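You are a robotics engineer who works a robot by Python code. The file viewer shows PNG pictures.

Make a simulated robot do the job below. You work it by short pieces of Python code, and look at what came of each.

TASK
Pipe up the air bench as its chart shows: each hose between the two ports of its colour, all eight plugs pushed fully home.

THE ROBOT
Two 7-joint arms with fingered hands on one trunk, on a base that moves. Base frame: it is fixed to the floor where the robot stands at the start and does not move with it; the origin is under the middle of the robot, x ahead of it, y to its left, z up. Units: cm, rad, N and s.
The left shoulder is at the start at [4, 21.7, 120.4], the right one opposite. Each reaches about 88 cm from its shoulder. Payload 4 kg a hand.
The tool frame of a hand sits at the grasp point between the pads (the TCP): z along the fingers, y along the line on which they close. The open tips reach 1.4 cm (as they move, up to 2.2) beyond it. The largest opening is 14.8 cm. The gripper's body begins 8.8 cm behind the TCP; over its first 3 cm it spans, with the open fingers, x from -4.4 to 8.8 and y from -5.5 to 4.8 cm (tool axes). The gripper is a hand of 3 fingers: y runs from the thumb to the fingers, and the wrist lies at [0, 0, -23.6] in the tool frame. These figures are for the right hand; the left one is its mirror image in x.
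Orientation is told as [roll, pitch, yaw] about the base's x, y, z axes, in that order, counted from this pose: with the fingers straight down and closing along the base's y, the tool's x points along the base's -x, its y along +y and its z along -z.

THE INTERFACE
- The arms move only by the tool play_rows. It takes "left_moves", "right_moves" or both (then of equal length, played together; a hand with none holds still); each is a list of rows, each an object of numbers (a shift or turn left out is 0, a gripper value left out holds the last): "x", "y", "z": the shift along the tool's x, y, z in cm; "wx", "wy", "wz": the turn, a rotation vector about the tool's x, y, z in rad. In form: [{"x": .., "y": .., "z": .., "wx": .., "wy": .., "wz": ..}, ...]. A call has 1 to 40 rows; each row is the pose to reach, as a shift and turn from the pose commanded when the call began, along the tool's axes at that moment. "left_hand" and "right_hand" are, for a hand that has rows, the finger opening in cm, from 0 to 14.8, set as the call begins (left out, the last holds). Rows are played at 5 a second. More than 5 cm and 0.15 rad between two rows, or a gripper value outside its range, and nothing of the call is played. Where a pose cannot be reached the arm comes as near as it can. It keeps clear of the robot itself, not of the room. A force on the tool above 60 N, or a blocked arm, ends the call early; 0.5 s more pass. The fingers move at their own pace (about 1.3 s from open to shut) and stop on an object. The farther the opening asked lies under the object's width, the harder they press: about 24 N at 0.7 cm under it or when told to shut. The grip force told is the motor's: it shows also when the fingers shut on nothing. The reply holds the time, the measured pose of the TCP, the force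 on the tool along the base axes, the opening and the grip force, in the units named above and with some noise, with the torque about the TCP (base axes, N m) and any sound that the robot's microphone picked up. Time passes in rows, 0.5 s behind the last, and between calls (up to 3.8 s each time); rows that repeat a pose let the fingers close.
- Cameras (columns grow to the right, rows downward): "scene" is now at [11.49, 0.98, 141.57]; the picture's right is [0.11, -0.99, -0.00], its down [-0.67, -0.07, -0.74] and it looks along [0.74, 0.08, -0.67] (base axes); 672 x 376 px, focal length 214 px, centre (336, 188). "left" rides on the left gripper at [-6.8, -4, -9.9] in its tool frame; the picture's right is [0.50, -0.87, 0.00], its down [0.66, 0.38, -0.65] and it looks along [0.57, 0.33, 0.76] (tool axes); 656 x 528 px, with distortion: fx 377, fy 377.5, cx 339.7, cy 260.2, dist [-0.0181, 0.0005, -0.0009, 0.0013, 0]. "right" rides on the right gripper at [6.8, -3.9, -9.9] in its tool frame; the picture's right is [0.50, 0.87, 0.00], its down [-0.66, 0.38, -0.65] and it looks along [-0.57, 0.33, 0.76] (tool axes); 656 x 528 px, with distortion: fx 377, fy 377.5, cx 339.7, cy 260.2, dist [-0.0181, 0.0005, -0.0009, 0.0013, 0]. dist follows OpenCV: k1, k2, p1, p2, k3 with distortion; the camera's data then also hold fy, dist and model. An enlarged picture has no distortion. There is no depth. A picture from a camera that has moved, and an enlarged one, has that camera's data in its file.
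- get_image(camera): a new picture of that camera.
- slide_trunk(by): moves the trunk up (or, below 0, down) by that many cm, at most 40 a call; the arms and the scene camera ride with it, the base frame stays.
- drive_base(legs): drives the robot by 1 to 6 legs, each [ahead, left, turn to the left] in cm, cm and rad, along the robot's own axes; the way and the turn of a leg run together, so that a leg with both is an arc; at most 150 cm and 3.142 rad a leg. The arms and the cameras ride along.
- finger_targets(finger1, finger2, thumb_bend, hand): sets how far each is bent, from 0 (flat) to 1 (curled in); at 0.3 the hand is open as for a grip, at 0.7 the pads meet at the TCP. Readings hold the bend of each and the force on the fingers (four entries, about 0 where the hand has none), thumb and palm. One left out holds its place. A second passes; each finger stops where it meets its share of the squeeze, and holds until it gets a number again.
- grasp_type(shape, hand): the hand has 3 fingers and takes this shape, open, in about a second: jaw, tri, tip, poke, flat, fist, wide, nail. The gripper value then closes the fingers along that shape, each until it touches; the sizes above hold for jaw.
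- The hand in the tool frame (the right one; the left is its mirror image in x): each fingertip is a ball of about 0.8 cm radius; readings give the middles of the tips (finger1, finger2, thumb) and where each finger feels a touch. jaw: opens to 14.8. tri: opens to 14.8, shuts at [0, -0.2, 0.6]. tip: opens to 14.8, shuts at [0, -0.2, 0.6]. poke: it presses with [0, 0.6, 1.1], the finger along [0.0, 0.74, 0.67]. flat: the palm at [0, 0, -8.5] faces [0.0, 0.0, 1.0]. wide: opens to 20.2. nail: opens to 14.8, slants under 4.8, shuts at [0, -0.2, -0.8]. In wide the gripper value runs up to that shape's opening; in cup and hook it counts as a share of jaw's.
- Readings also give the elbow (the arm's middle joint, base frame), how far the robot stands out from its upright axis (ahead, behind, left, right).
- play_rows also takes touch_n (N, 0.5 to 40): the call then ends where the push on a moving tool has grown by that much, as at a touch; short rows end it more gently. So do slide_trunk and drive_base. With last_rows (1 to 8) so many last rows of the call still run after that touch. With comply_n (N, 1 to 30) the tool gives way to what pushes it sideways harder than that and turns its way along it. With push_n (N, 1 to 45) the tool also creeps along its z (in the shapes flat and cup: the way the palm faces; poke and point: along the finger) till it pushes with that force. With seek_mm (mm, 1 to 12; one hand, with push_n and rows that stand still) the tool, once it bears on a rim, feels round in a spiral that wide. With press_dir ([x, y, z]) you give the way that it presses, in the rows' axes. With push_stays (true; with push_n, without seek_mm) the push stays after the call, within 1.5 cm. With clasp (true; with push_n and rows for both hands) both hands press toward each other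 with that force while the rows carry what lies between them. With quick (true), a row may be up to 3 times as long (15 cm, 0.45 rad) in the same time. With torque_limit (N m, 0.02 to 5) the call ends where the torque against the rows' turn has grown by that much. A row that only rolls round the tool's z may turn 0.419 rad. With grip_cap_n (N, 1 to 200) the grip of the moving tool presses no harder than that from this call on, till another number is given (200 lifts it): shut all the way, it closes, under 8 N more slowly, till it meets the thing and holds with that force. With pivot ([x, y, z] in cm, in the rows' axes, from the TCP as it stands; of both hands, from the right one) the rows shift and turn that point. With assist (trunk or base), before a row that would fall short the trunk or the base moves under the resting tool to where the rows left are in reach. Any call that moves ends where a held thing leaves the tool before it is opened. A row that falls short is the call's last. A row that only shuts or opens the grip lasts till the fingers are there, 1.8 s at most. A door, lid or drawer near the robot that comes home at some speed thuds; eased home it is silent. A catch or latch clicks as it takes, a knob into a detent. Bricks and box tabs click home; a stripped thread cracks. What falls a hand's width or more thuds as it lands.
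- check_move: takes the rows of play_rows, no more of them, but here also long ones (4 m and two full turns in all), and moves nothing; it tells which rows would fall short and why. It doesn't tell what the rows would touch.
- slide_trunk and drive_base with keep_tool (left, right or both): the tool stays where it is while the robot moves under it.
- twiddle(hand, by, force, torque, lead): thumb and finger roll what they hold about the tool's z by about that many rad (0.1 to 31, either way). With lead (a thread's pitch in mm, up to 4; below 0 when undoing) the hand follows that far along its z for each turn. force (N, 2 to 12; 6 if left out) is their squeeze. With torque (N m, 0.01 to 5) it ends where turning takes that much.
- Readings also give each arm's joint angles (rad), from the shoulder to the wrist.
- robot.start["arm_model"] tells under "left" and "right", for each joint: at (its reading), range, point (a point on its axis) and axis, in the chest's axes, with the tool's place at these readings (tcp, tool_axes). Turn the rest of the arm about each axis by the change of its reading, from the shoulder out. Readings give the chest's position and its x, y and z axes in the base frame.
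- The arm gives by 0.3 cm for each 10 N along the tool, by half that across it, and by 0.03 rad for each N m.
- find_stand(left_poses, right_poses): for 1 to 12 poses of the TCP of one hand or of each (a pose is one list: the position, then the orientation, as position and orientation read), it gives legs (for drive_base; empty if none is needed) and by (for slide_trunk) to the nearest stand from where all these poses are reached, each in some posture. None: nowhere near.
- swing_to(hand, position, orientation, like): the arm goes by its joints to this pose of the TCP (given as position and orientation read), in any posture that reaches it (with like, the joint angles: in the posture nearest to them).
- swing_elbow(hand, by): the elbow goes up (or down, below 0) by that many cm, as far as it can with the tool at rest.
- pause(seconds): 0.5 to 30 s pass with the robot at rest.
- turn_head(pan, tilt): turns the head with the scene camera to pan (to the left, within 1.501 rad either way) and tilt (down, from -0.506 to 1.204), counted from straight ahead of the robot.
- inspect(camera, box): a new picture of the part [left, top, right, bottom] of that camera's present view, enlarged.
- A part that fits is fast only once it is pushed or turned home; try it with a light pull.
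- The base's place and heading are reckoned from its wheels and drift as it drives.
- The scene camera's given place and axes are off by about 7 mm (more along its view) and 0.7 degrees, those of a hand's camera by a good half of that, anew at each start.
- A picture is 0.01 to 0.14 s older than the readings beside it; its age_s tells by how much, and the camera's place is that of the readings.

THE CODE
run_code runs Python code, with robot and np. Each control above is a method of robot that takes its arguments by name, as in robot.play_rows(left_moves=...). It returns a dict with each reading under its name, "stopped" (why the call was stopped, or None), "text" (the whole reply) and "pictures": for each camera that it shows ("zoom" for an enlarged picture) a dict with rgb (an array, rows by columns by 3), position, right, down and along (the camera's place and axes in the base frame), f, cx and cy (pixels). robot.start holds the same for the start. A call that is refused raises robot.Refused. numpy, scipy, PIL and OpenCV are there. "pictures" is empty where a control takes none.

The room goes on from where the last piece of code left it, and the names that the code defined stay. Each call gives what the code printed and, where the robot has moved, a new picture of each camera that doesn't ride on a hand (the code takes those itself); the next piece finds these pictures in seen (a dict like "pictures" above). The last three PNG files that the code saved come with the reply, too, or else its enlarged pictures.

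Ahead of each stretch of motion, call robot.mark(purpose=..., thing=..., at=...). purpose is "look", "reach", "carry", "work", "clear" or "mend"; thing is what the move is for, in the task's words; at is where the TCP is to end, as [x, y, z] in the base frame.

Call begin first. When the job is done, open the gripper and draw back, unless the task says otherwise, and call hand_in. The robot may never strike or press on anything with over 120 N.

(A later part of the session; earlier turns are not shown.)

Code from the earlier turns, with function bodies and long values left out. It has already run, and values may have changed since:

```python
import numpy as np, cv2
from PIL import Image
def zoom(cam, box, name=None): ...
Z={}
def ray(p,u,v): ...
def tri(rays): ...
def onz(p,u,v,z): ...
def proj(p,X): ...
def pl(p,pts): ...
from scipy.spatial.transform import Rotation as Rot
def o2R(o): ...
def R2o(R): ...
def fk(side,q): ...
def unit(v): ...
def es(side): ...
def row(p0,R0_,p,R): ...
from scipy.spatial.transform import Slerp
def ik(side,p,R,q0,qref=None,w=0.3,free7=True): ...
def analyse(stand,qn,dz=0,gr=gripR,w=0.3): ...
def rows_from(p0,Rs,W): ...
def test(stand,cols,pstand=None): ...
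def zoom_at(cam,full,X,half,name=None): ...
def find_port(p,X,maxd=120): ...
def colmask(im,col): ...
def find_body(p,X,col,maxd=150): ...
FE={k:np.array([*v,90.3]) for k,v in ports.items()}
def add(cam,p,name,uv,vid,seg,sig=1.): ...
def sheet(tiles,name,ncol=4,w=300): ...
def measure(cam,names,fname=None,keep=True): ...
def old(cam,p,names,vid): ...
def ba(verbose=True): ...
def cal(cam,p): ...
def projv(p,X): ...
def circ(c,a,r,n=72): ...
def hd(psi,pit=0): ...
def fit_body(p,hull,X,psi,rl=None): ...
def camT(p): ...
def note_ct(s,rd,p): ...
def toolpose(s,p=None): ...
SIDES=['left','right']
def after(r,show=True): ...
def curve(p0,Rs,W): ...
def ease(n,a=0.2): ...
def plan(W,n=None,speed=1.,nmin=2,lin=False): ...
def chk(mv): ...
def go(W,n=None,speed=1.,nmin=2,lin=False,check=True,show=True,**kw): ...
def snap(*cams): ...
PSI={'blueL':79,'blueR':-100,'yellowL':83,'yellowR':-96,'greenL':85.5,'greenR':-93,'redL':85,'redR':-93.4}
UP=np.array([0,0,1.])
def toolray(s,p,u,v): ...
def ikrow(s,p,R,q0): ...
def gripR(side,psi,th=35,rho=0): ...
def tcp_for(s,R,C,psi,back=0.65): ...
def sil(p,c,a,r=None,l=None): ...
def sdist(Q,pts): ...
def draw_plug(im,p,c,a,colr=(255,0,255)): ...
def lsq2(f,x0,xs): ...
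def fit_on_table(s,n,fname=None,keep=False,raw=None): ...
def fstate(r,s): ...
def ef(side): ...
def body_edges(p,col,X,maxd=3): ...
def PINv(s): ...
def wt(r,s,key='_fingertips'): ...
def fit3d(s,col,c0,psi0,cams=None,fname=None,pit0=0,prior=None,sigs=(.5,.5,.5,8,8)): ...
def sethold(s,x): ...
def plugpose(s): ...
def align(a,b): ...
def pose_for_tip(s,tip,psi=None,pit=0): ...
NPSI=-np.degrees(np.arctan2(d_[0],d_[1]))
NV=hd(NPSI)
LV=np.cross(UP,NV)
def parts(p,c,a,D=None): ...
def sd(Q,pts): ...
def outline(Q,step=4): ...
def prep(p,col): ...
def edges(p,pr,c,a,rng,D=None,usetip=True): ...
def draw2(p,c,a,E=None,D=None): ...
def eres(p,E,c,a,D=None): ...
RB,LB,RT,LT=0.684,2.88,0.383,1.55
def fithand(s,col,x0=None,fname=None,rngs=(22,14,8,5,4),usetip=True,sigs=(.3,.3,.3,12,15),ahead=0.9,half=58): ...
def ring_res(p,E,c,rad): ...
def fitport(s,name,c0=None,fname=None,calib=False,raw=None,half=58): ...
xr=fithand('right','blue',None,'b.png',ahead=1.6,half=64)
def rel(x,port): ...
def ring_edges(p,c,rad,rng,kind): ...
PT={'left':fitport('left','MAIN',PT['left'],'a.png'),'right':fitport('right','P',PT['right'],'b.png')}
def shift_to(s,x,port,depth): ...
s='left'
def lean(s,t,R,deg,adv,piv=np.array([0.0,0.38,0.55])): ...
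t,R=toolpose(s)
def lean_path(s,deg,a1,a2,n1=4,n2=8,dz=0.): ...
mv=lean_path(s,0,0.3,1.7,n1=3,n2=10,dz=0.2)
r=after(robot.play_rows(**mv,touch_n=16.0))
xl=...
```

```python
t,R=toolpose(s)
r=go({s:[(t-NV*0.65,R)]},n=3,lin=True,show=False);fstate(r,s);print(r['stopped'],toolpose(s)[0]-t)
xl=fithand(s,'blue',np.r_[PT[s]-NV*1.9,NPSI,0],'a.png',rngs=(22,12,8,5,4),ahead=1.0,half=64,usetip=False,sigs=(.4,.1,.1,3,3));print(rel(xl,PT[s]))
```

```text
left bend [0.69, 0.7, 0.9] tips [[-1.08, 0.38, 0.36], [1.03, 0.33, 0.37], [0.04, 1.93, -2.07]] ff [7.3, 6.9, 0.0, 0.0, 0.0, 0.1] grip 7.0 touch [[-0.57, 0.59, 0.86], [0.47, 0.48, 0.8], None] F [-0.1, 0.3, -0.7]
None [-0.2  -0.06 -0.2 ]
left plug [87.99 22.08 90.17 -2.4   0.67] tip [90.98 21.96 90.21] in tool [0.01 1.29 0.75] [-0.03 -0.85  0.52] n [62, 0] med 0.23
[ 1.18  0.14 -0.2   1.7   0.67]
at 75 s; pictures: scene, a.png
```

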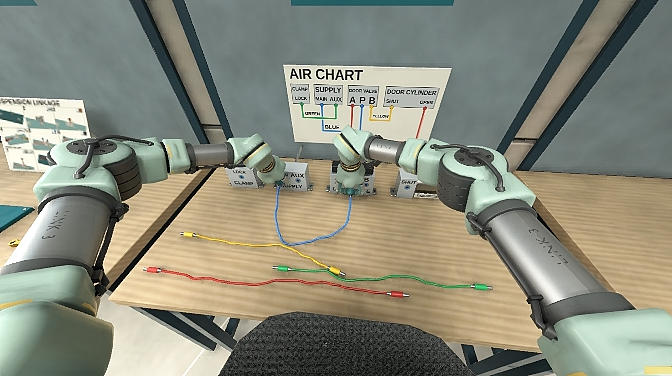

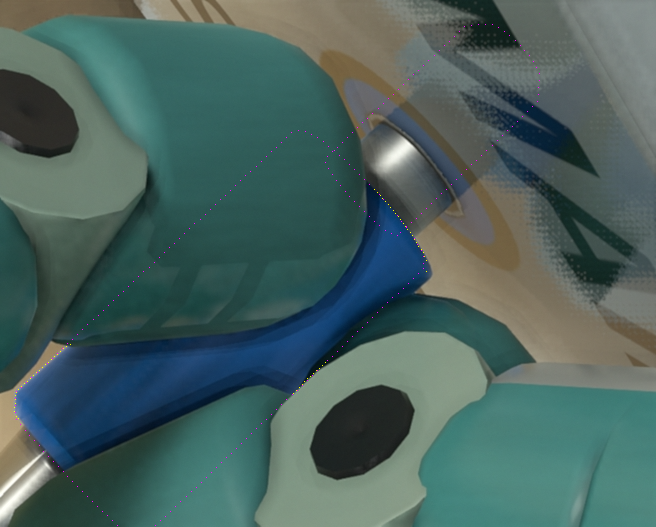

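```python
def behind(s,port,depth,th=33,gap=1.0,up=0.15):
    R=gripR(s,NPSI,th);rear=port+NV*(depth-LT-LB)
    return rear-NV*gap+UP*up-R@np.array([0,0.15,0.3]),R
r=robot.finger_targets(hand=s,finger1=0.64,finger2=0.64);after(r,False);fstate(r,s)
t,R=toolpose(s);p,R2=behind(s,PT[s],1.15);print(t,p)
r=go({s:[(p,R2)]},n=4,show=False);fstate(r,s)
xl=fithand(s,'blue',np.r_[PT[s]-NV*1.85,NPSI,0],'a.png',rngs=(22,12,8,5,4),ahead=0.3,half=85,usetip=False,sigs=(.4,.1,.1,3,3));print(rel(xl,PT[s]))
PT[s]=fitport(s,'MAIN',PT[s]);print(rel(xl,PT[s]),wt(r,s))
snap(s);None
```

```text
left bend [0.64, 0.64, 0.89] tips [[-1.73, 0.99, 0.62], [1.58, 1.05, 0.6], [0.05, 1.97, -1.79]] ff [0.0, 0.0, 0.0, 0.0, 0.0, 0.0] grip 0.0 touch None F [-0.1, -0.3, -0.2]
[88.67 22.05 91.53] [85.48 22.21 90.9 ]
left bend [0.64, 0.64, 0.89] tips [[-1.73, 0.99, 0.62], [1.58, 1.05, 0.6], [0.05, 1.97, -1.79]] ff [0.0, 0.0, 0.1, 0.0, 0.0, 0.1] grip 0.0 touch None F [0.4, 0.2, 0.4]
left plug [88.4  22.03 90.38 -1.09  6.19] tip [91.37 21.98 90.71] in tool [-0.02 -2.23  2.22] [-0.05 -0.89  0.45] n [168, 0] med 0.29
[1.57 0.19 0.29 3.01 6.19]
left MAIN [89.785, 21.872, 90.337, 0.802, 1.053] n [90, 94] med 0.56
[1.57 0.22 0.37 3.01 6.19] [[84.95, 24.0, 89.98], [84.65, 20.7, 89.97], [82.7, 22.38, 91.48]]
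at 78 s; pictures: scene, a.png, left.png
```

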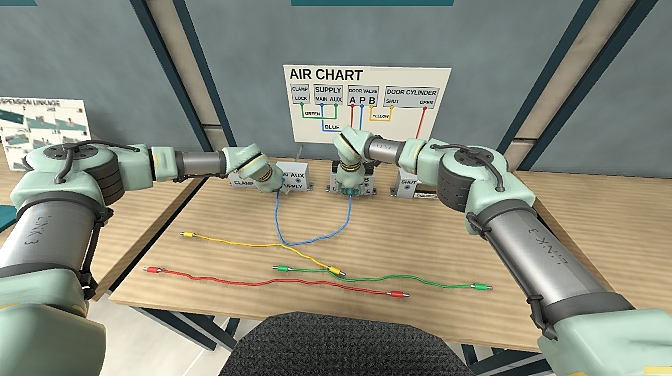

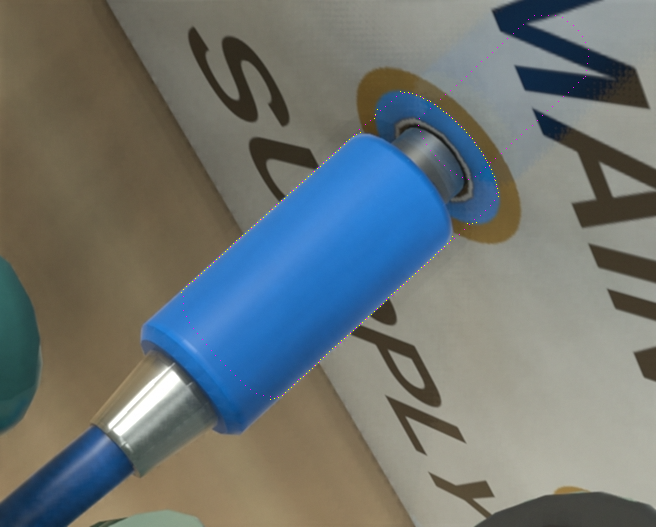

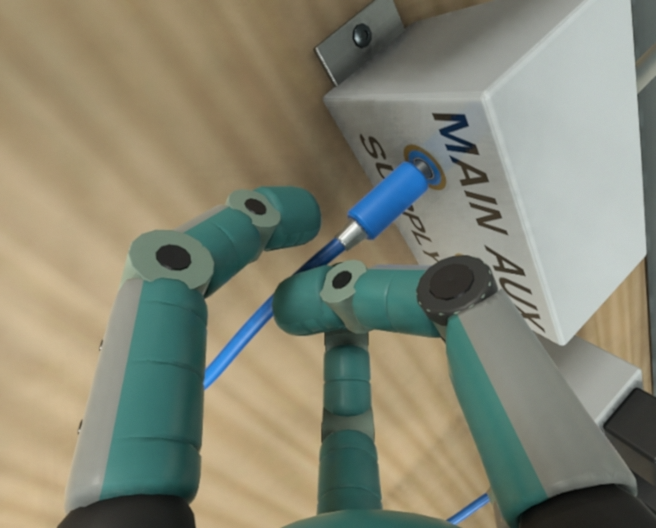

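```python
r=robot.finger_targets(hand=s,finger1=0.85,finger2=0.85);after(r,False);fstate(r,s);print(wt(r,s),wt(r,s,'_touch'))
full=cal(s,robot.get_image(camera=s)['pictures'][s]);zoom_at(s,full,PT[s]-NV*2.5,110,'a.png');None
```

```text
left bend [0.71, 0.72, 0.91] tips [[-0.93, 0.06, 0.2], [0.76, 0.02, 0.17], [0.01, 1.92, -2.29]] ff [0.0, 0.0, 0.0, 0.0, 0.0, 0.0] grip 0.0 touch None F [-3.9, 0.6, -1.5]
[[85.45, 23.24, 90.72], [85.35, 21.55, 90.77], [82.49, 22.51, 91.82]] []
at 79 s; pictures: scene, a.png
```

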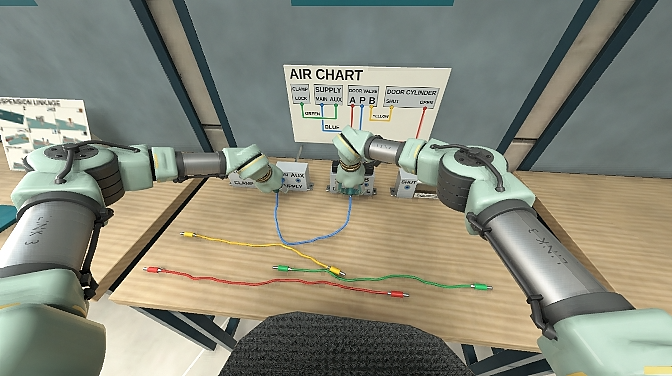

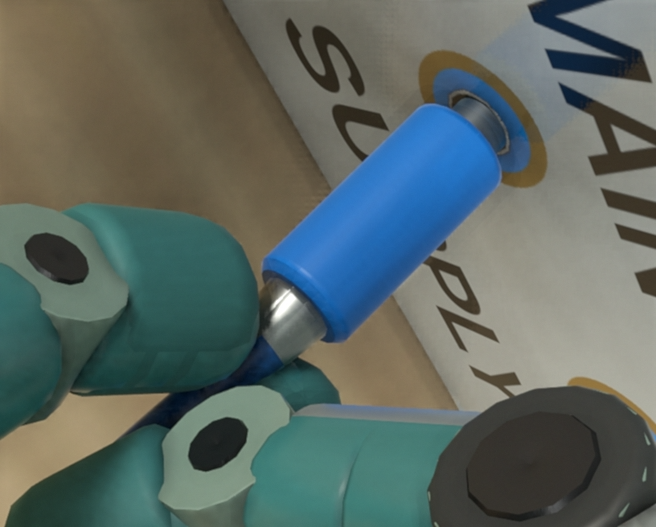

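```python
t,R=toolpose(s)
r=go({s:[(t+NV*0.3-UP*0.3,R),(t+NV*2.0-UP*0.35,R)]},n=10,lin=True,touch_n=22.0,show=False);fstate(r,s);print(r['stopped'],r['text'].split('\n')[-3:],toolpose(s)[0]-t);print(wt(r,s),wt(r,s,'_touch'))
full=cal(s,robot.get_image(camera=s)['pictures'][s]);zoom_at(s,full,PT[s]-NV*2.0,110,'a.png');None
```

```text
left bend [0.71, 0.72, 0.91] tips [[-0.85, 0.46, -0.09], [0.69, 0.49, -0.16], [0.01, 1.94, -2.39]] ff [0.0, 0.2, 0.0, 0.0, 0.1, 0.0] grip 0.1 touch None F [-16.9, 1.3, -1.8]
None ['chest axes: [[0.9965, -0.0839, -0.0027], [0.0839, 0.9965, -0.0016], [0.0028, 0.0013, 1.0]]', 'head pan, tilt: [0.106, 0.733]', 'heard: snap'] [ 1.33 -0.11 -0.35]
[[86.29, 23.09, 90.4], [86.11, 21.56, 90.45], [83.75, 22.42, 91.56]] []
at 82 s; pictures: scene, a.png
```

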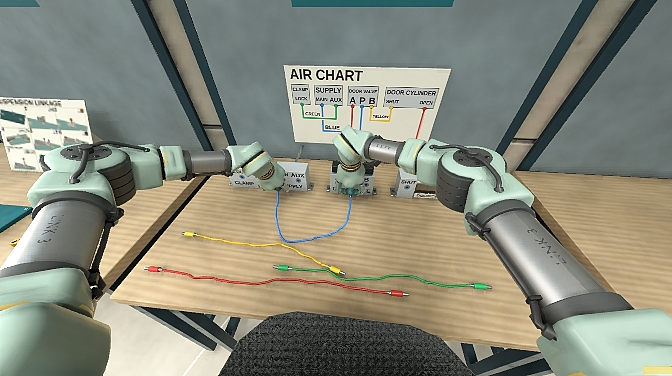

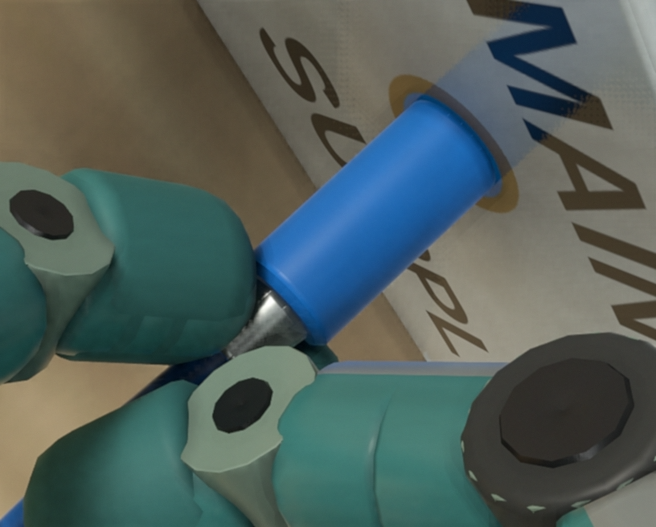

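```python
t,R=toolpose(s)
r=go({s:[(t-NV*1.75,R)]},n=4,lin=True,show=False);fstate(r,s);print(r['stopped'],r['text'].split('\n')[-1:],toolpose(s)[0]-t)
full=cal(s,robot.get_image(camera=s)['pictures'][s]);zoom_at(s,full,PT[s]-NV*2.0,110,'a.png');None
```

```text
left bend [0.73, 0.73, 0.88] tips [[-0.87, 0.09, -0.31], [0.79, 0.01, -0.32], [0.04, 1.86, -2.31]] ff [0.0, 0.0, 0.0, 0.0, 0.0, 0.1] grip 0.1 touch None F [1.7, 0.0, 0.1]
None ['head pan, tilt: [0.106, 0.733]'] [-0.72 -0.02 -0.03]
at 83 s; pictures: scene, a.png
```

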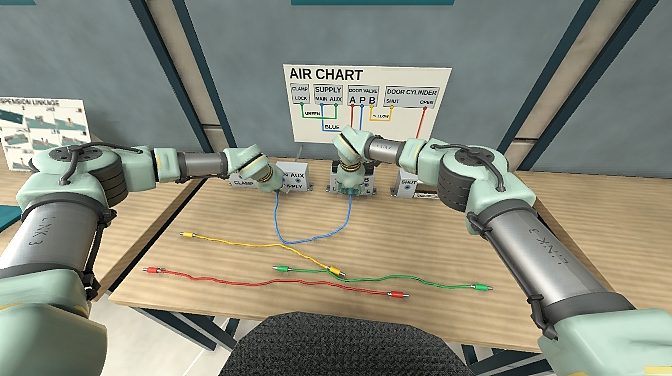

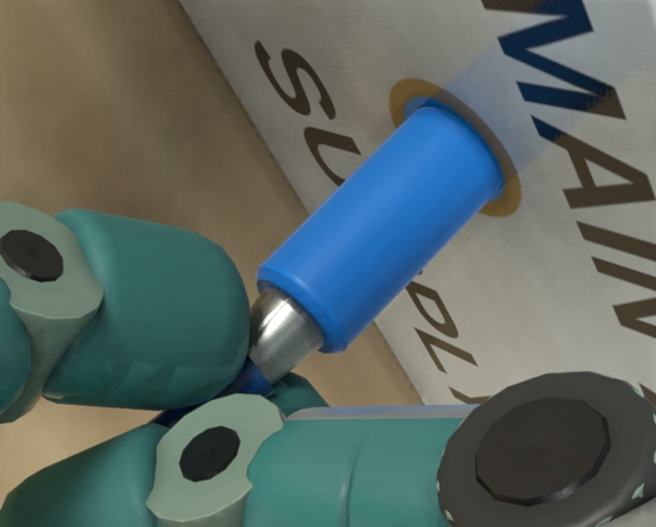

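```python
robot.mark(purpose='clear',thing='blue plug in MAIN',at=toolpose('left')[0].round(1).tolist())
r=robot.finger_targets(hand='left',finger1=0.63,finger2=0.63);after(r,False);fstate(r,'left')
s='right';sethold(s,xr) if False else None
c0=xr.copy();xr=fithand(s,'blue',c0,None,rngs=(14,8,5,4),ahead=1.6,half=64);PT[s]=fitport(s,'P',PT[s]);print(rel(xr,PT[s]));sethold(s,xr)
robot.mark(purpose='work',thing='blue plug into P',at=shift_to(s,xr,PT[s],1.5)[0].round(1).tolist())
a=shift_to(s,xr,PT[s],-0.5);b=shift_to(s,xr,PT[s],0.1);c=shift_to(s,xr,PT[s],0.65)
r=go({s:[a,b,(c[0]+UP*0.08,c[1])]},n=9,lin=True,touch_n=2.5,show=False);fstate(r,s);print(r['stopped'])
xr=fithand(s,'blue',None,'a.png',rngs=(12,8,5,4),ahead=1.6,half=64,usetip=False,sigs=(.1,.1,.1,3,3));print(rel(xr,PT[s]))
```

```text
left bend [0.63, 0.63, 0.89] tips [[-1.78, 1.07, 0.61], [1.78, 1.08, 0.57], [-0.02, 2.08, -2.05]] ff [0.0, 0.0, 0.1, 0.0, 0.1, 0.0] grip 0.2 touch None F [1.2, -1.5, 0.8]
right plug [83.64 -3.7  90.38 -3.06  4.92] tip [86.61 -3.86 90.64] in tool [0.23 0.1  1.01] [-0.08 -0.98  0.21] n [47, 47] med 0.27
right P [87.824, -4.062, 90.232, 0.802, 1.053] n [120, 120] med 0.26
[-1.22  0.12  0.41  1.04  4.92]
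right bend [0.7, 0.7, 0.91] tips [[1.06, 0.3, 0.32], [-1.05, 0.39, 0.34], [-0.01, 2.02, -2.02]] ff [7.1, 6.6, 0.0, 0.1, 0.0, 0.1] grip 6.9 touch [[0.63, 0.52, 0.67], [-0.5, 0.57, 0.68], None] F [-0.6, 0.0, -0.3]
stopped in row 9 (right hand): the force on the tool changed by as much as was asked; the commanded pose now lies on the row's line, as far along as the tool got
right plug [84.81 -3.89 89.67 -5.68  3.78] tip [87.78 -4.19 89.87] in tool [0.28 0.2  1.13] [-0.04 -0.97  0.23] n [87, 0] med 0.1
[-0.04 -0.13 -0.36 -1.58  3.78]
at 87 s; pictures: scene, a.png
```

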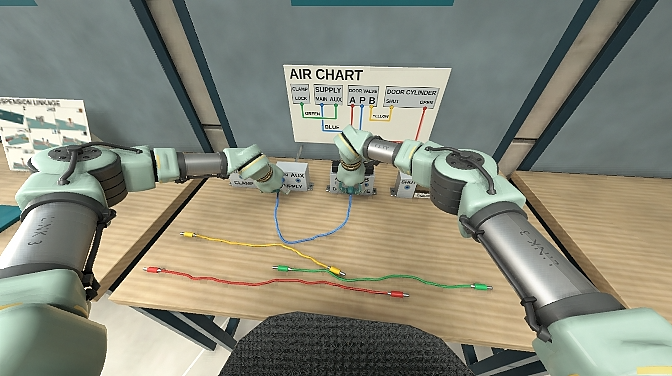

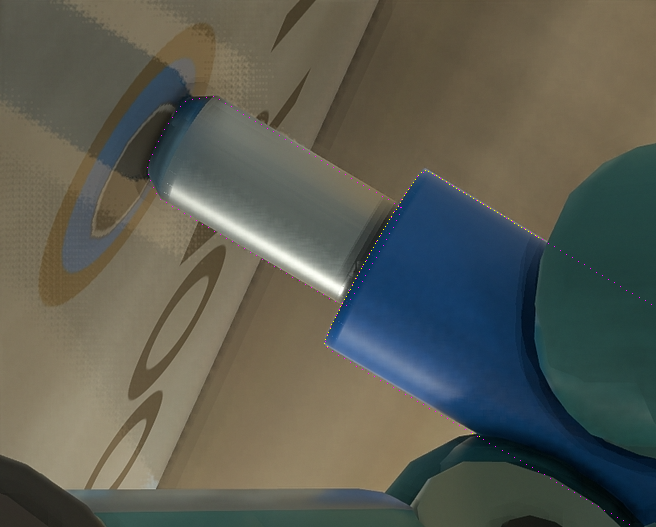

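```python
xr=fithand(s,'blue',xr,'a.png',rngs=(22,12,8,5,4),ahead=1.6,half=64)
PT[s]=fitport(s,'P',PT[s],'b.png');print(rel(xr,PT[s]))
full=cal(s,robot.get_image(camera=s)['pictures'][s]);tip=xr[:3]+hd(*xr[3:])*(LB/2+LT);d=unit(tip-full['position']);o=full['position']
for dep in (0,-0.05,0.05):
    X=o+d*((PT[s]+NV*dep-o)@NV)/(d@NV);print(dep,(X-PT[s])@LV,(X-PT[s])@UP)
```

```text
right plug [84.83 -3.85 89.57 -6.35  4.8 ] tip [87.8  -4.18 89.82] in tool [0.23 0.21 1.24] [-0.03 -0.98  0.21] n [132, 138] med 0.32
right P [87.887, -3.997, 90.111, 0.802, 1.053] n [72, 86] med 0.33
[-0.08 -0.19 -0.29 -2.24  4.8 ]
0 -0.026476154319899546 -0.5733373362089935
-0.05 -0.12992784206732316 -0.39314465547292343
0.05 0.07697553342752408 -0.7535300169450494
at 87 s; pictures: a.png, b.png
```

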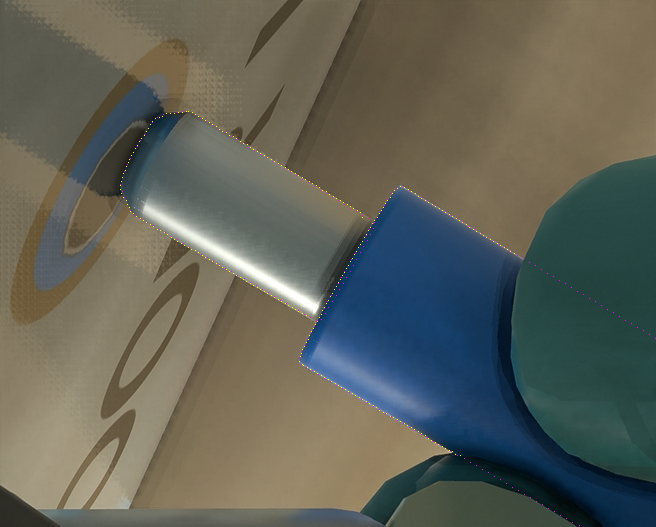

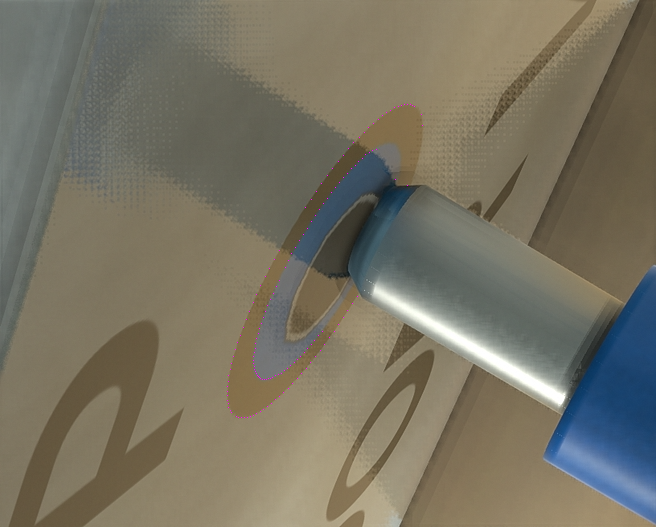

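```python
sethold(s,xr);robot.mark(purpose='work',thing='blue plug into P',at=shift_to(s,xr,PT[s],1.5)[0].round(1).tolist())
a=shift_to(s,xr,PT[s],-0.25);b=shift_to(s,xr,PT[s],0.1);c=shift_to(s,xr,PT[s],0.65)
t,R=toolpose(s)
mv={s+'_moves':rows_from(t,R,[((t+a[0])/2-NV*.1,R),a,((a[0]+b[0])/2,R),b]+[(b[0]+(c[0]+UP*.05-b[0])*k/3,R) for k in (1,2,3)])}
r=after(robot.play_rows(**mv,touch_n=2.5),False);fstate(r,s);print(r['stopped'])
xr=fithand(s,'blue',None,'a.png',rngs=(12,8,5,4),ahead=1.6,half=64,usetip=False,sigs=(.1,.1,.1,3,3));print(rel(xr,PT[s]))
```

```text
right bend [0.7, 0.7, 0.91] tips [[1.08, 0.41, 0.29], [-0.96, 0.41, 0.42], [-0.01, 2.02, -2.02]] ff [7.2, 6.9, 0.0, 0.1, 0.0, 0.1] grip 6.8 touch [[0.6, 0.52, 0.67], [-0.48, 0.49, 0.69], None] F [-0.8, 1.0, 0.0]
stopped in row 7 (right hand): the force on the tool changed by as much as was asked; the commanded pose now lies on the row's line, as far along as the tool got
right plug [85.16 -3.66 90.02 -6.27  6.27] tip [88.11 -3.99 90.34] in tool [0.24 0.24 1.2 ] [-0.02 -0.98  0.18] n [134, 0] med 0.17
[ 0.22  0.02  0.23 -2.17  6.27]
at 89 s; pictures: scene, a.png
```

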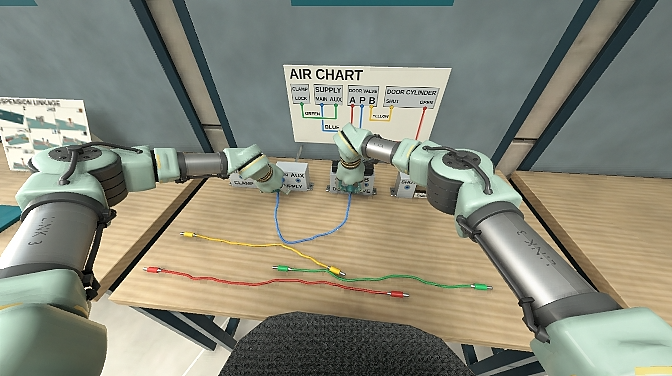

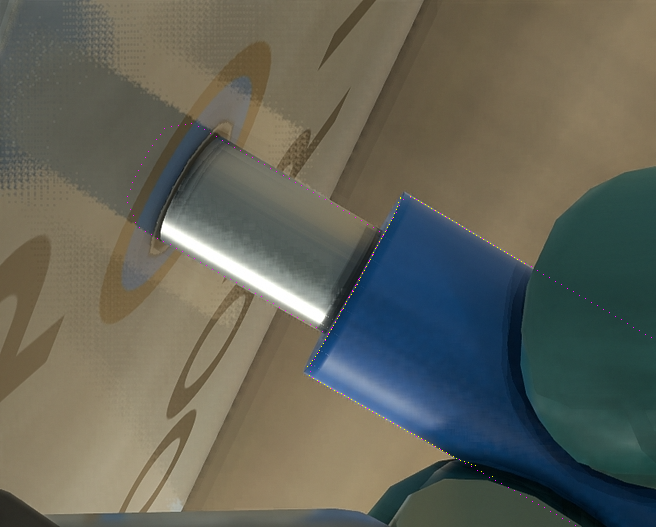

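```python
def lean_path(s,deg,a1,a2,n1=4,n2=8,dz=0.,dl=0.):
    t,R=toolpose(s);W=[lean(s,t,R,deg*k/n1,a1*k/n1) for k in range(1,n1+1)]+[lean(s,t,R,deg,a1+(a2-a1)*k/n2) for k in range(1,n2+1)]
    W=[(p+(UP*dz+LV*dl)*min(1,(k+1)/n1),R_) for k,(p,R_) in enumerate(W)]
    return {s+'_moves':rows_from(t,R,W)}
mv=lean_path(s,8,0.4,1.9,n1=4,n2=7,dz=0.42,dl=-0.1);print(chk(mv))
r=after(robot.play_rows(**mv,touch_n=15.0),False);fstate(r,s);print(r['stopped'],r['text'].split('\n')[-1:])
xr=fithand(s,'blue',np.r_[PT[s]-NV*2.0,NPSI,0],'a.png',rngs=(22,12,8,5,4),ahead=1.0,half=64,usetip=False,sigs=(.4,.1,.1,3,3));print(rel(xr,PT[s]))
```

```text
True
right bend [0.68, 0.69, 0.9] tips [[1.19, 0.65, 0.37], [-0.87, 0.72, 0.41], [-0.01, 2.02, -2.02]] ff [8.9, 8.2, 0.0, 0.0, 0.0, 0.0] grip 9.0 touch [[0.7, 0.78, 0.88], [-0.33, 0.85, 0.93], None] F [-7.6, -0.2, 1.5]
None ['head pan, tilt: [0.106, 0.733]']
right plug [85.93 -3.86 90.18 -6.36  3.15] tip [88.9  -4.19 90.35] in tool [0.29 1.18 1.11] [-0.03 -0.93  0.37] n [78, 0] med 0.12
[ 1.03 -0.12  0.24 -2.25  3.15]
at 92 s; pictures: scene, a.png
```

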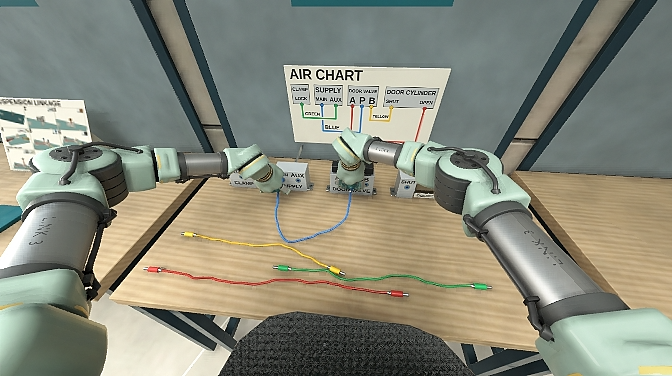

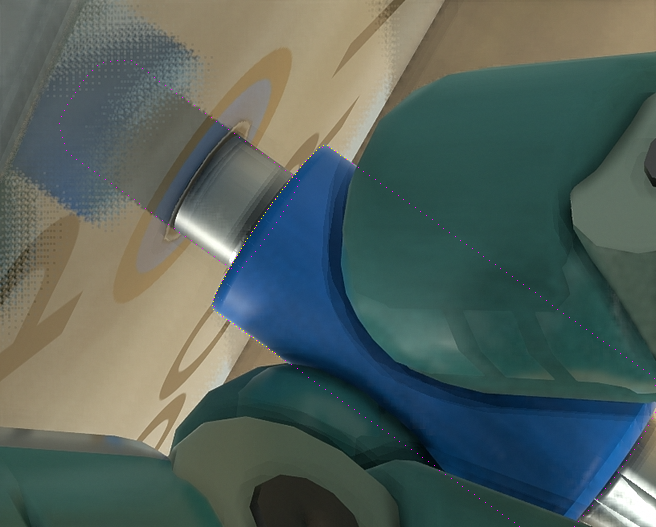

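```python
def regrip_behind(s,x,unload=0.55,th=33,up=-0.05):
    t,R=toolpose(s)
    if unload: r=go({s:[(t-NV*unload,R)]},n=2,lin=True,show=False);print('unloaded',r[s+'_wrist_force'])
    r=robot.finger_targets(hand=s,finger1=0.64,finger2=0.64);after(r,False)
    R2=gripR(s,NPSI,th);rear=x[:3]-hd(*x[3:5])*LB/2;p=rear-NV*1.0+UP*up-R2@np.array([0,0.15,0.3])
    r=go({s:[(p,R2)]},nmin=4,show=False);fstate(r,s)
    full=cal(s,robot.get_image(camera=s)['pictures'][s]);zoom_at(s,full,rear+NV*0.8,110,'a.png');return r
r=regrip_behind(s,xr)
```

```text
unloaded [-1.6, 0.9, 0.8]
right bend [0.64, 0.64, 0.89] tips [[1.78, 0.98, 0.6], [-1.71, 1.04, 0.55], [0.06, 1.98, -1.78]] ff [0.0, 0.0, 0.0, 0.0, 0.0, 0.0] grip 0.0 touch None F [-1.0, 0.2, 0.4]
at 96 s; pictures: scene, a.png
```

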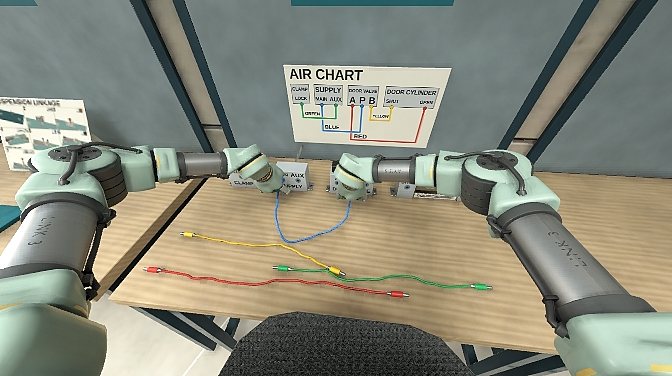

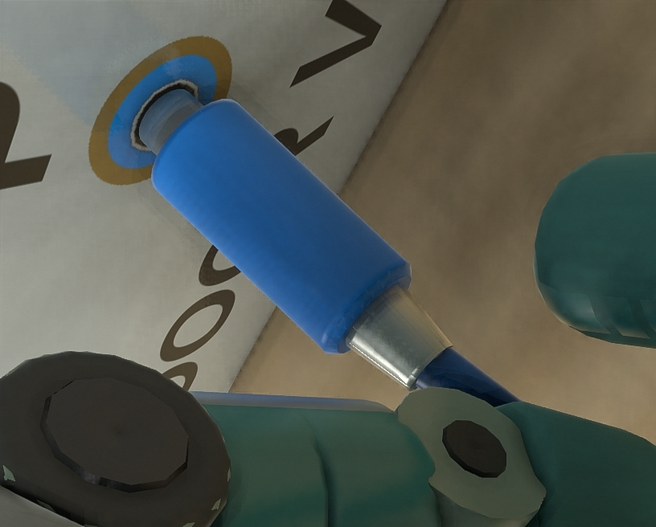

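```python
def heard(r): return [l for l in r['text'].split('\n') if l.startswith('heard')]
def push_home(s,port,adv=2.15,dz=-0.15):
    r=robot.finger_targets(hand=s,finger1=0.85,finger2=0.85);after(r,False);fstate(r,s)
    t,R=toolpose(s)
    r=go({s:[(t+NV*0.3+UP*dz,R),(t+NV*adv+UP*dz,R)]},n=8,lin=True,touch_n=22.0,show=False);fstate(r,s);print(r['stopped'],heard(r),toolpose(s)[0]-t,wt(r,s))
    full=cal(s,robot.get_image(camera=s)['pictures'][s]);zoom_at(s,full,port-NV*2.0,110,'a.png');return r
r=push_home(s,PT[s])
```

```text
right bend [0.73, 0.72, 0.92] tips [[0.6, -0.03, -0.12], [-0.79, 0.08, 0.04], [-0.09, 2.01, -2.42]] ff [0.0, 0.0, 0.1, 0.0, 0.0, 0.1] grip 0.1 touch None F [-3.4, 0.3, -0.2]
right bend [0.74, 0.74, 0.94] tips [[0.39, 0.42, -0.42], [-0.45, 0.43, -0.39], [0.06, 2.29, -2.58]] ff [20.2, 0.0, 0.1, 0.0, 0.1, 0.0] grip 10.5 touch [[0.13, 0.23, -0.03], None, None] F [-21.4, 0.8, -0.3]
None [] [ 1.31  0.02 -0.24] [[83.94, -4.04, 90.08], [84.0, -3.2, 90.06], [81.22, -3.53, 90.89]]
at 100 s; pictures: scene, a.png
```

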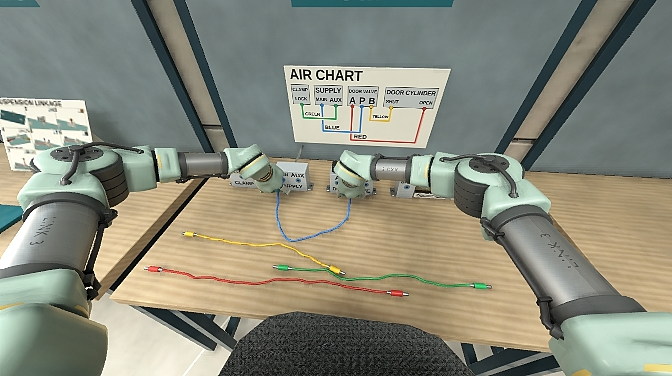

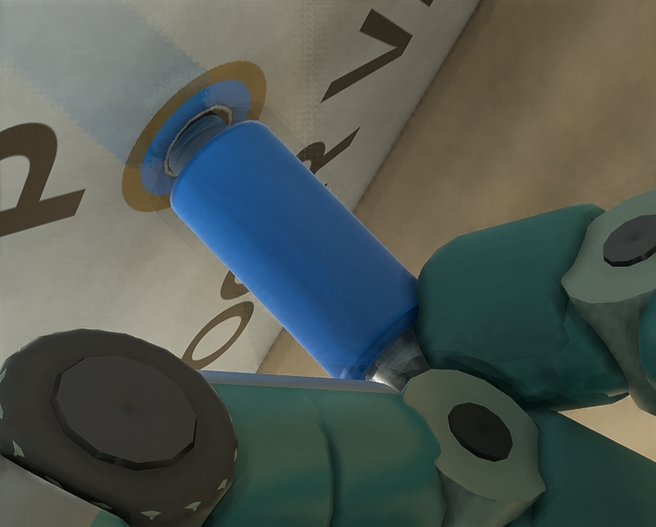

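```python
def fit_in_port(s,col,name,port,d0,fname=None,half=85):
    full=cal(s,robot.get_image(camera=s)['pictures'][s]);raw=zoom_at(s,full,port-NV*1.3,half);p=cal(s,raw)
    port=fitport(s,name,port,raw=raw);pr=prep(p,col)
    def pose(x):
        a=hd(x[1],x[2]);return port+LV*x[3]+UP*x[4]+a*(x[0]-LT-LB/2),a
    x=np.array([d0,NPSI,0,0,0.]);x0=x.copy();ringQ=projv(p,circ(port,NV,0.84))
    for rng in (16,10,6,4):
        c,a=pose(x);E=edges(p,pr,c,a,rng,usetip=False)
        if col=='blue': E[0]=E[0][sd(ringQ,E[0])>3]
        x,res=lsq2(lambda x:np.r_[eres(p,E,*pose(x))*min(1,6/rng),(x-x0)/[.3,8,8,.03,.03]],x,[.1,2,2,.05,.05])
    if fname: Image.fromarray(draw2(p,*pose(x),E)).save(fname)
    print('depth,yaw,pitch,dl,dz',x-[0,NPSI,0,0,0],len(E[0]),np.median(abs(res)).round(2));c,a=pose(x);return port,np.r_[c,x[1],x[2]]
pp,xr=fit_in_port(s,'blue','P',PT[s],1.2,'a.png')
print('rear',xr[:3]-hd(*xr[3:])*LB/2,'tips',wt(r,s),'touch',wt(r,s,'_touch'),r[s+'_wrist_torque'])
zoom('scene',[300,160,412,223],'b.png');None
```

```text
right P [87.949, -4.079, 90.185, 0.802, 1.053] n [74, 73] med 0.19
depth,yaw,pitch,dl,dz [ 1.25 -1.15 -2.92 -0.03  0.11] 156 0.09
rear [84.78 -3.81 90.46] tips [[83.94, -4.04, 90.08], [84.0, -3.2, 90.06], [81.22, -3.53, 90.89]] touch [[84.32, -3.8, 89.86], None, None] [-0.02, -0.1, -0.01]
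at 100 s; pictures: a.png, b.png
```

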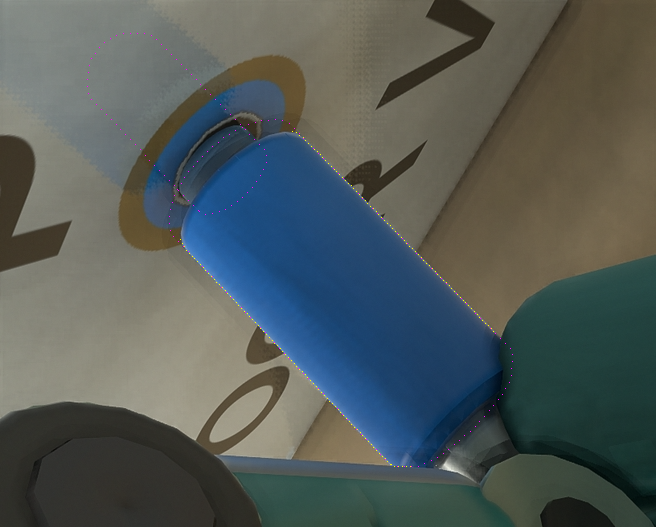

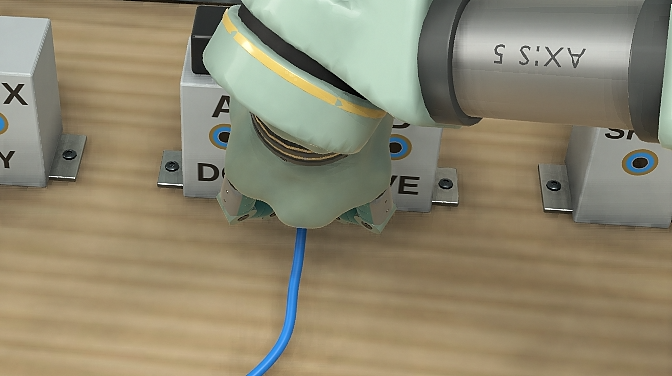

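```python
t,R=toolpose(s)
r=go({s:[(t-UP*0.3+NV*0.05,R),(t-UP*0.33+NV*0.3,R)]},n=5,lin=True,show=False);fstate(r,s);print(r['stopped'],heard(r),toolpose(s)[0]-t,wt(r,s))
pp,xr=fit_in_port(s,'blue','P',PT[s],1.35,'a.png')
```

```text
right bend [0.75, 0.74, 0.93] tips [[0.41, 0.35, -0.48], [-0.45, 0.43, -0.39], [0.0, 2.24, -2.79]] ff [20.2, 0.0, 0.0, 0.1, 0.1, 0.1] grip 9.8 touch [[-0.05, 0.2, -0.21], None, None] F [-19.8, -0.9, -0.5]
None ['heard: snap'] [ 0.52 -0.07 -0.21] [[84.48, -4.13, 89.96], [84.52, -3.27, 89.84], [81.67, -3.53, 90.88]]
right P [87.981, -4.077, 90.29, 0.802, 1.053] n [45, 63] med 0.23
depth,yaw,pitch,dl,dz [ 1.35 -1.26 -0.11 -0.04  0.12] 130 0.06
at 102 s; pictures: scene, a.png
```

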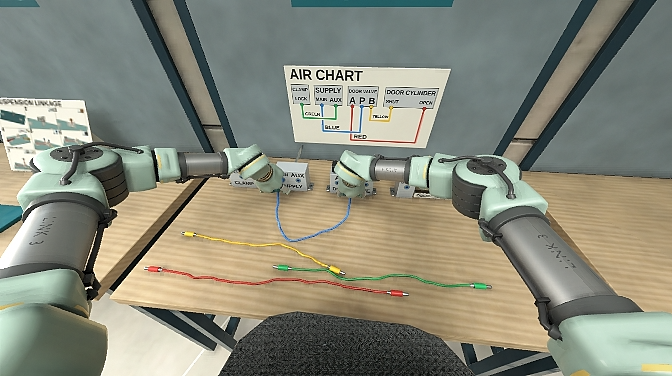

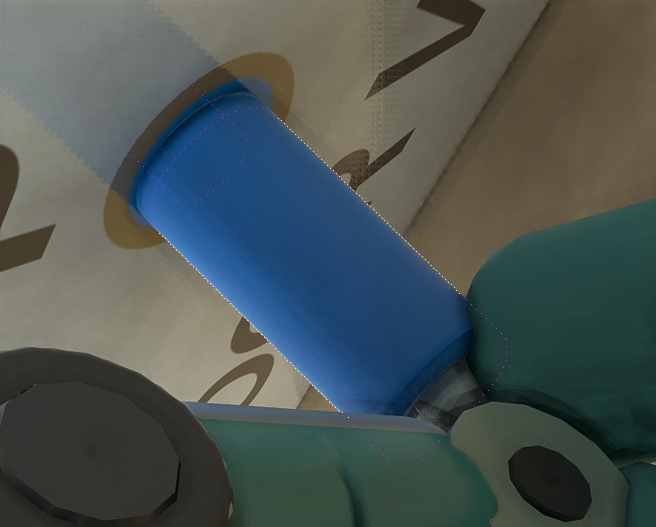

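```python
t,R=toolpose(s);robot.mark(purpose='clear',thing='blue plug in P',at=(t-NV*1.2).round(1).tolist())
r=go({s:[(t-NV*2.0,R)]},n=4,lin=True,show=False);fstate(r,s)
r=robot.finger_targets(hand=s,finger1=0.63,finger2=0.63);after(r,False);fstate(r,s)
full=cal(s,robot.get_image(camera=s)['pictures'][s]);zoom_at(s,full,PT[s]-NV*2.0,110,'a.png')
Z['y1']=zoom('scene',[255,215,385,288],'b.png');Z['y2']=zoom('scene',[135,210,265,283],'c.png')
```

```text
right bend [0.75, 0.75, 0.88] tips [[0.46, -0.02, -0.53], [-0.43, -0.03, -0.45], [-0.01, 2.0, -2.46]] ff [0.0, 0.0, 0.1, 0.1, 0.0, 0.0] grip 0.0 touch None F [6.4, -1.4, -0.1]
right bend [0.63, 0.63, 0.89] tips [[1.83, 0.97, 0.59], [-1.74, 0.98, 0.6], [0.0, 2.07, -1.95]] ff [0.1, 0.1, 0.0, 0.0, 0.0, 0.1] grip 0.0 touch None F [-1.8, -0.4, 0.6]
at 105 s; pictures: scene, a.png, b.png, c.png
```

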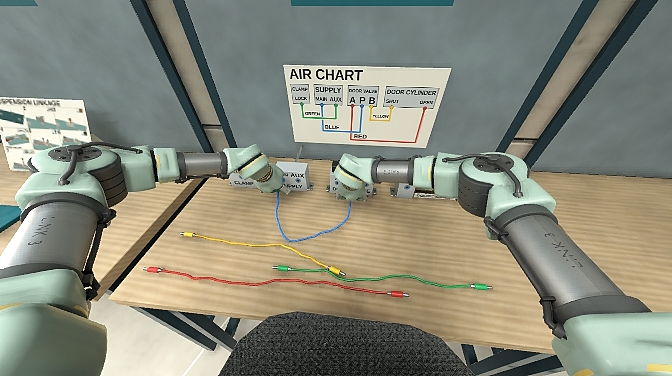

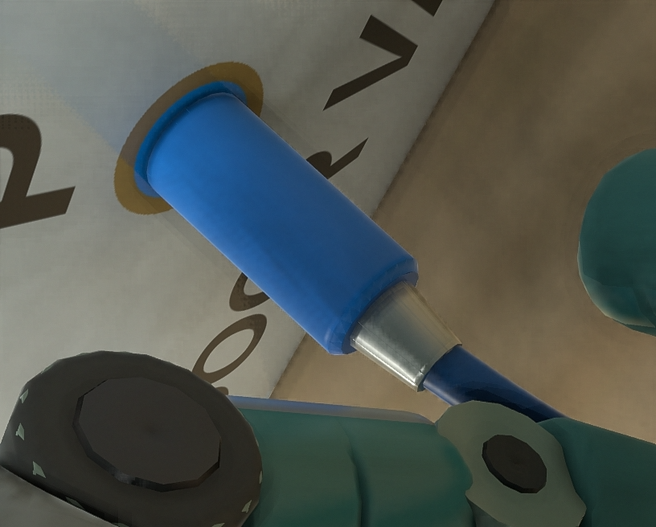

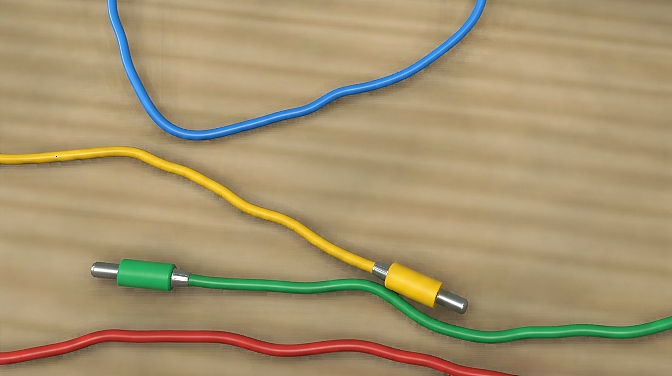

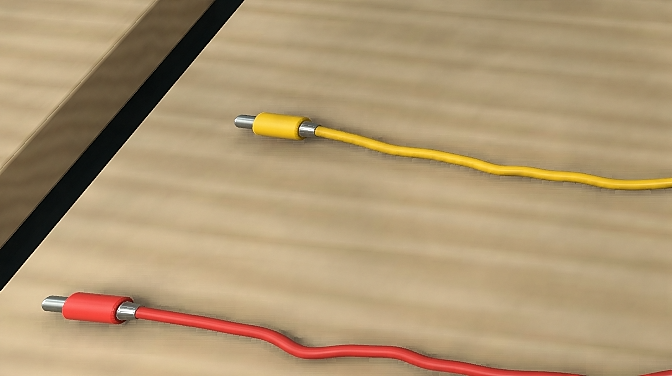

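```python
def scene_fit(n):
    full=cal('scene',robot.get_image(camera='scene')['pictures']['scene']);X=FE[n].copy();p=cal('scene',zoom_at('scene',full,X,56));e0=find_body(p,X,n[:-1],200)
    X=onz(p,*e0[0],85.72);pr=prep(p,n[:-1]);x,_=fit_body(p,e0[1],X,PSI[n],(0.68,2.85));x=np.array(x)
    for rng in (5,3):
        E=edges(p,pr,np.r_[x[:2],85.72],hd(x[2]),rng)
        x,res=lsq2(lambda y:np.r_[eres(p,E,np.r_[y[:2],85.72],hd(y[2])),(y-x)/[.3,.3,5]],x,[.1,.1,2])
    print(n,'scene',x,'was',FE[n][:2],PSI[n]);FE[n]=np.r_[x[:2],85.72];PSI[n]=x[2];return draw2(p,FE[n],hd(x[2]),E)
FE['yellowR'][:2]=onz(cal('scene',Z['y1']),414,285,85.72)[:2];PSI['yellowR']=-120
sheet([scene_fit(n) for n in ('greenL','greenR','yellowL','yellowR','redL','redR')],'a.png',3,420)
def hover_path(s,n,h=3.5,zmid=99):
    t,R=toolpose(s);Rg=gripR(s,PSI[n]);pg=tcp_for(s,Rg,FE[n],PSI[n],back=0.35)
    Rm=Slerp([0,1],Rot.from_matrix([R,Rg]))(0.55).as_matrix()
    return [(t+UP*3.5-NV*1.5,R),((t+pg)/2*[1,1,0]+UP*zmid,Rm),(pg+UP*h,Rg)]
W={s:hover_path(s,'green'+s[0].upper()) for s in SIDES}
mv=plan(W);print(len(mv['left_moves']),chk(mv))
```

```text
greenL scene [57.34 15.62 85.01] was [57.3  15.73] 85.5
greenR scene [ 53.53 -36.4  -93.87] was [ 53.53 -36.6 ] -93
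yellowL scene [67.83 47.51 83.13] was [67.82 47.77] 83
yellowR scene [  57.15    1.42 -112.77] was [57.07  1.24] -120
redL scene [56.08 51.22 85.34] was [56.09 51.49] 85
redR scene [ 51.19 -14.51 -94.04] was [ 51.16 -14.55] -93.4
19 True
at 105 s; pictures: scene, a.png
```

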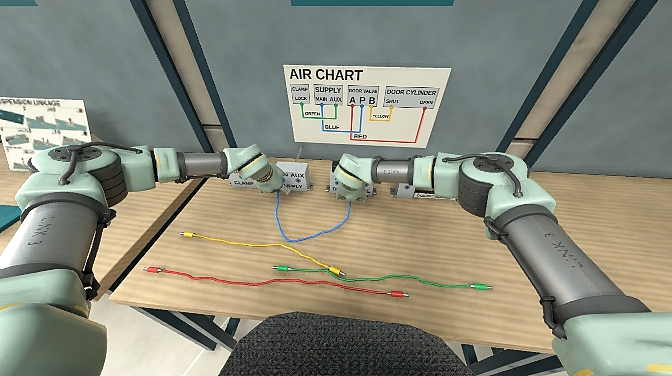

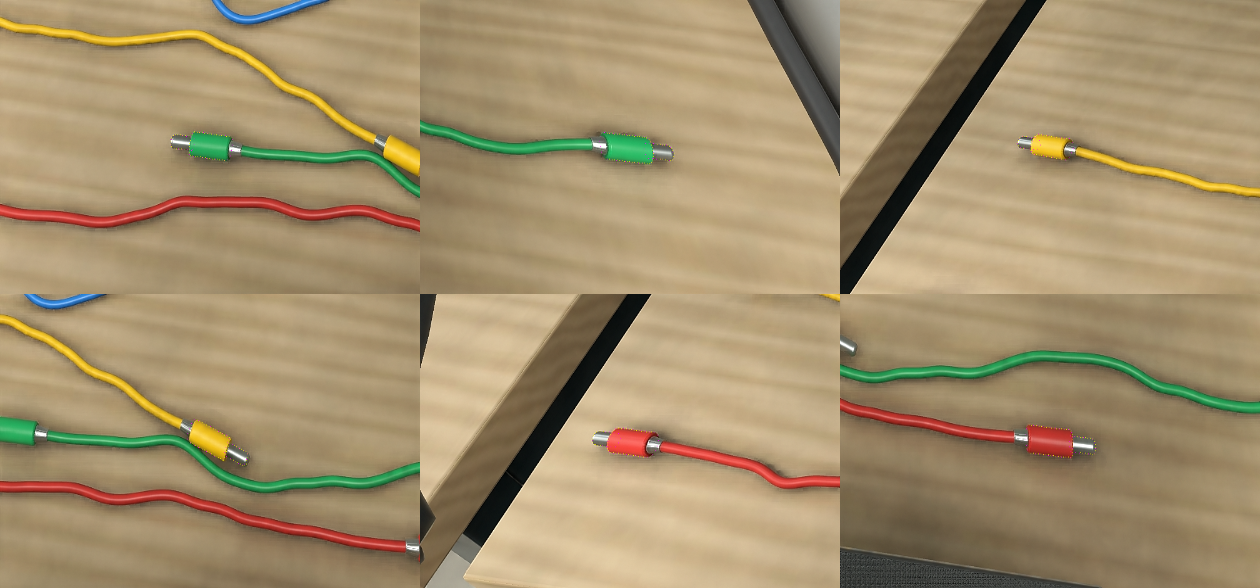

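```python
W={s:hover_path(s,'green'+s[0].upper(),h=2.6) for s in SIDES}
robot.mark(purpose='reach',thing='green hose plugs',at=W['left'][-1][0].round(1).tolist())
r=go(W,speed=0.85)
def table_fit(s,n,fname=None):
    X=FE[n].copy();full=cal(s,robot.get_image(camera=s)['pictures'][s]);p=cal(s,zoom_at(s,full,X+hd(PSI[n])*.7,72));col=n[:-1];pr=prep(p,col)
    pts=body_edges(p,col,X+hd(PSI[n])*.9);x0=np.r_[X[:2],PSI[n]];pose=lambda x:(np.r_[x[:2],85.72],hd(x[2]))
    x,_=lsq2(lambda x:np.r_[.3*sdist(sil(p,*pose(x)),pts[::3]),(x-x0)/[.4,.4,2]],x0,[.1,.1,2])
    for rng in (14,8,5):
        E=edges(p,pr,*pose(x),rng);x,res=lsq2(lambda x:np.r_[eres(p,E,*pose(x))*min(1,6/rng),(x-x0)/[.4,.4,2]],x,[.1,.1,2])
    if fname: Image.fromarray(draw2(p,*pose(x),E)).save(fname)
    print(n,'hand',x,'was',x0,[len(e_) for e_ in E],np.median(abs(res)).round(2));return x
tf={s:table_fit(s,'green'+s[0].upper(),'a.png' if s=='left' else 'b.png') for s in SIDES}
```

```text
t 110.5 stopped None []
  left [57.41, 15.69, 89.05] [-0.613, -0.006, 3.057] F [0.8, 0.9, -0.1] q [1.541, 0.349, -1.965, 2.044, -2.545, 2.318, 2.452] ff [0.0, 0.0, 0.1, 0.0, 0.1, 0.0]
  right [53.41, -36.21, 89.3] [-0.609, 0.001, -0.069] F [0.6, 0.2, -0.4] q [1.609, 0.74, -2.07, 2.173, -2.683, 2.217, 2.253] ff [0.0, 0.0, 0.1, 0.0, 0.0, 0.0]
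greenL hand [57.21 15.84 84.77] was [57.34 15.62 85.01] [131, 79] 0.22
greenR hand [ 53.28 -36.35 -93.8 ] was [ 53.53 -36.4  -93.87] [131, 89] 0.35
at 111 s; pictures: scene, a.png, b.png
```

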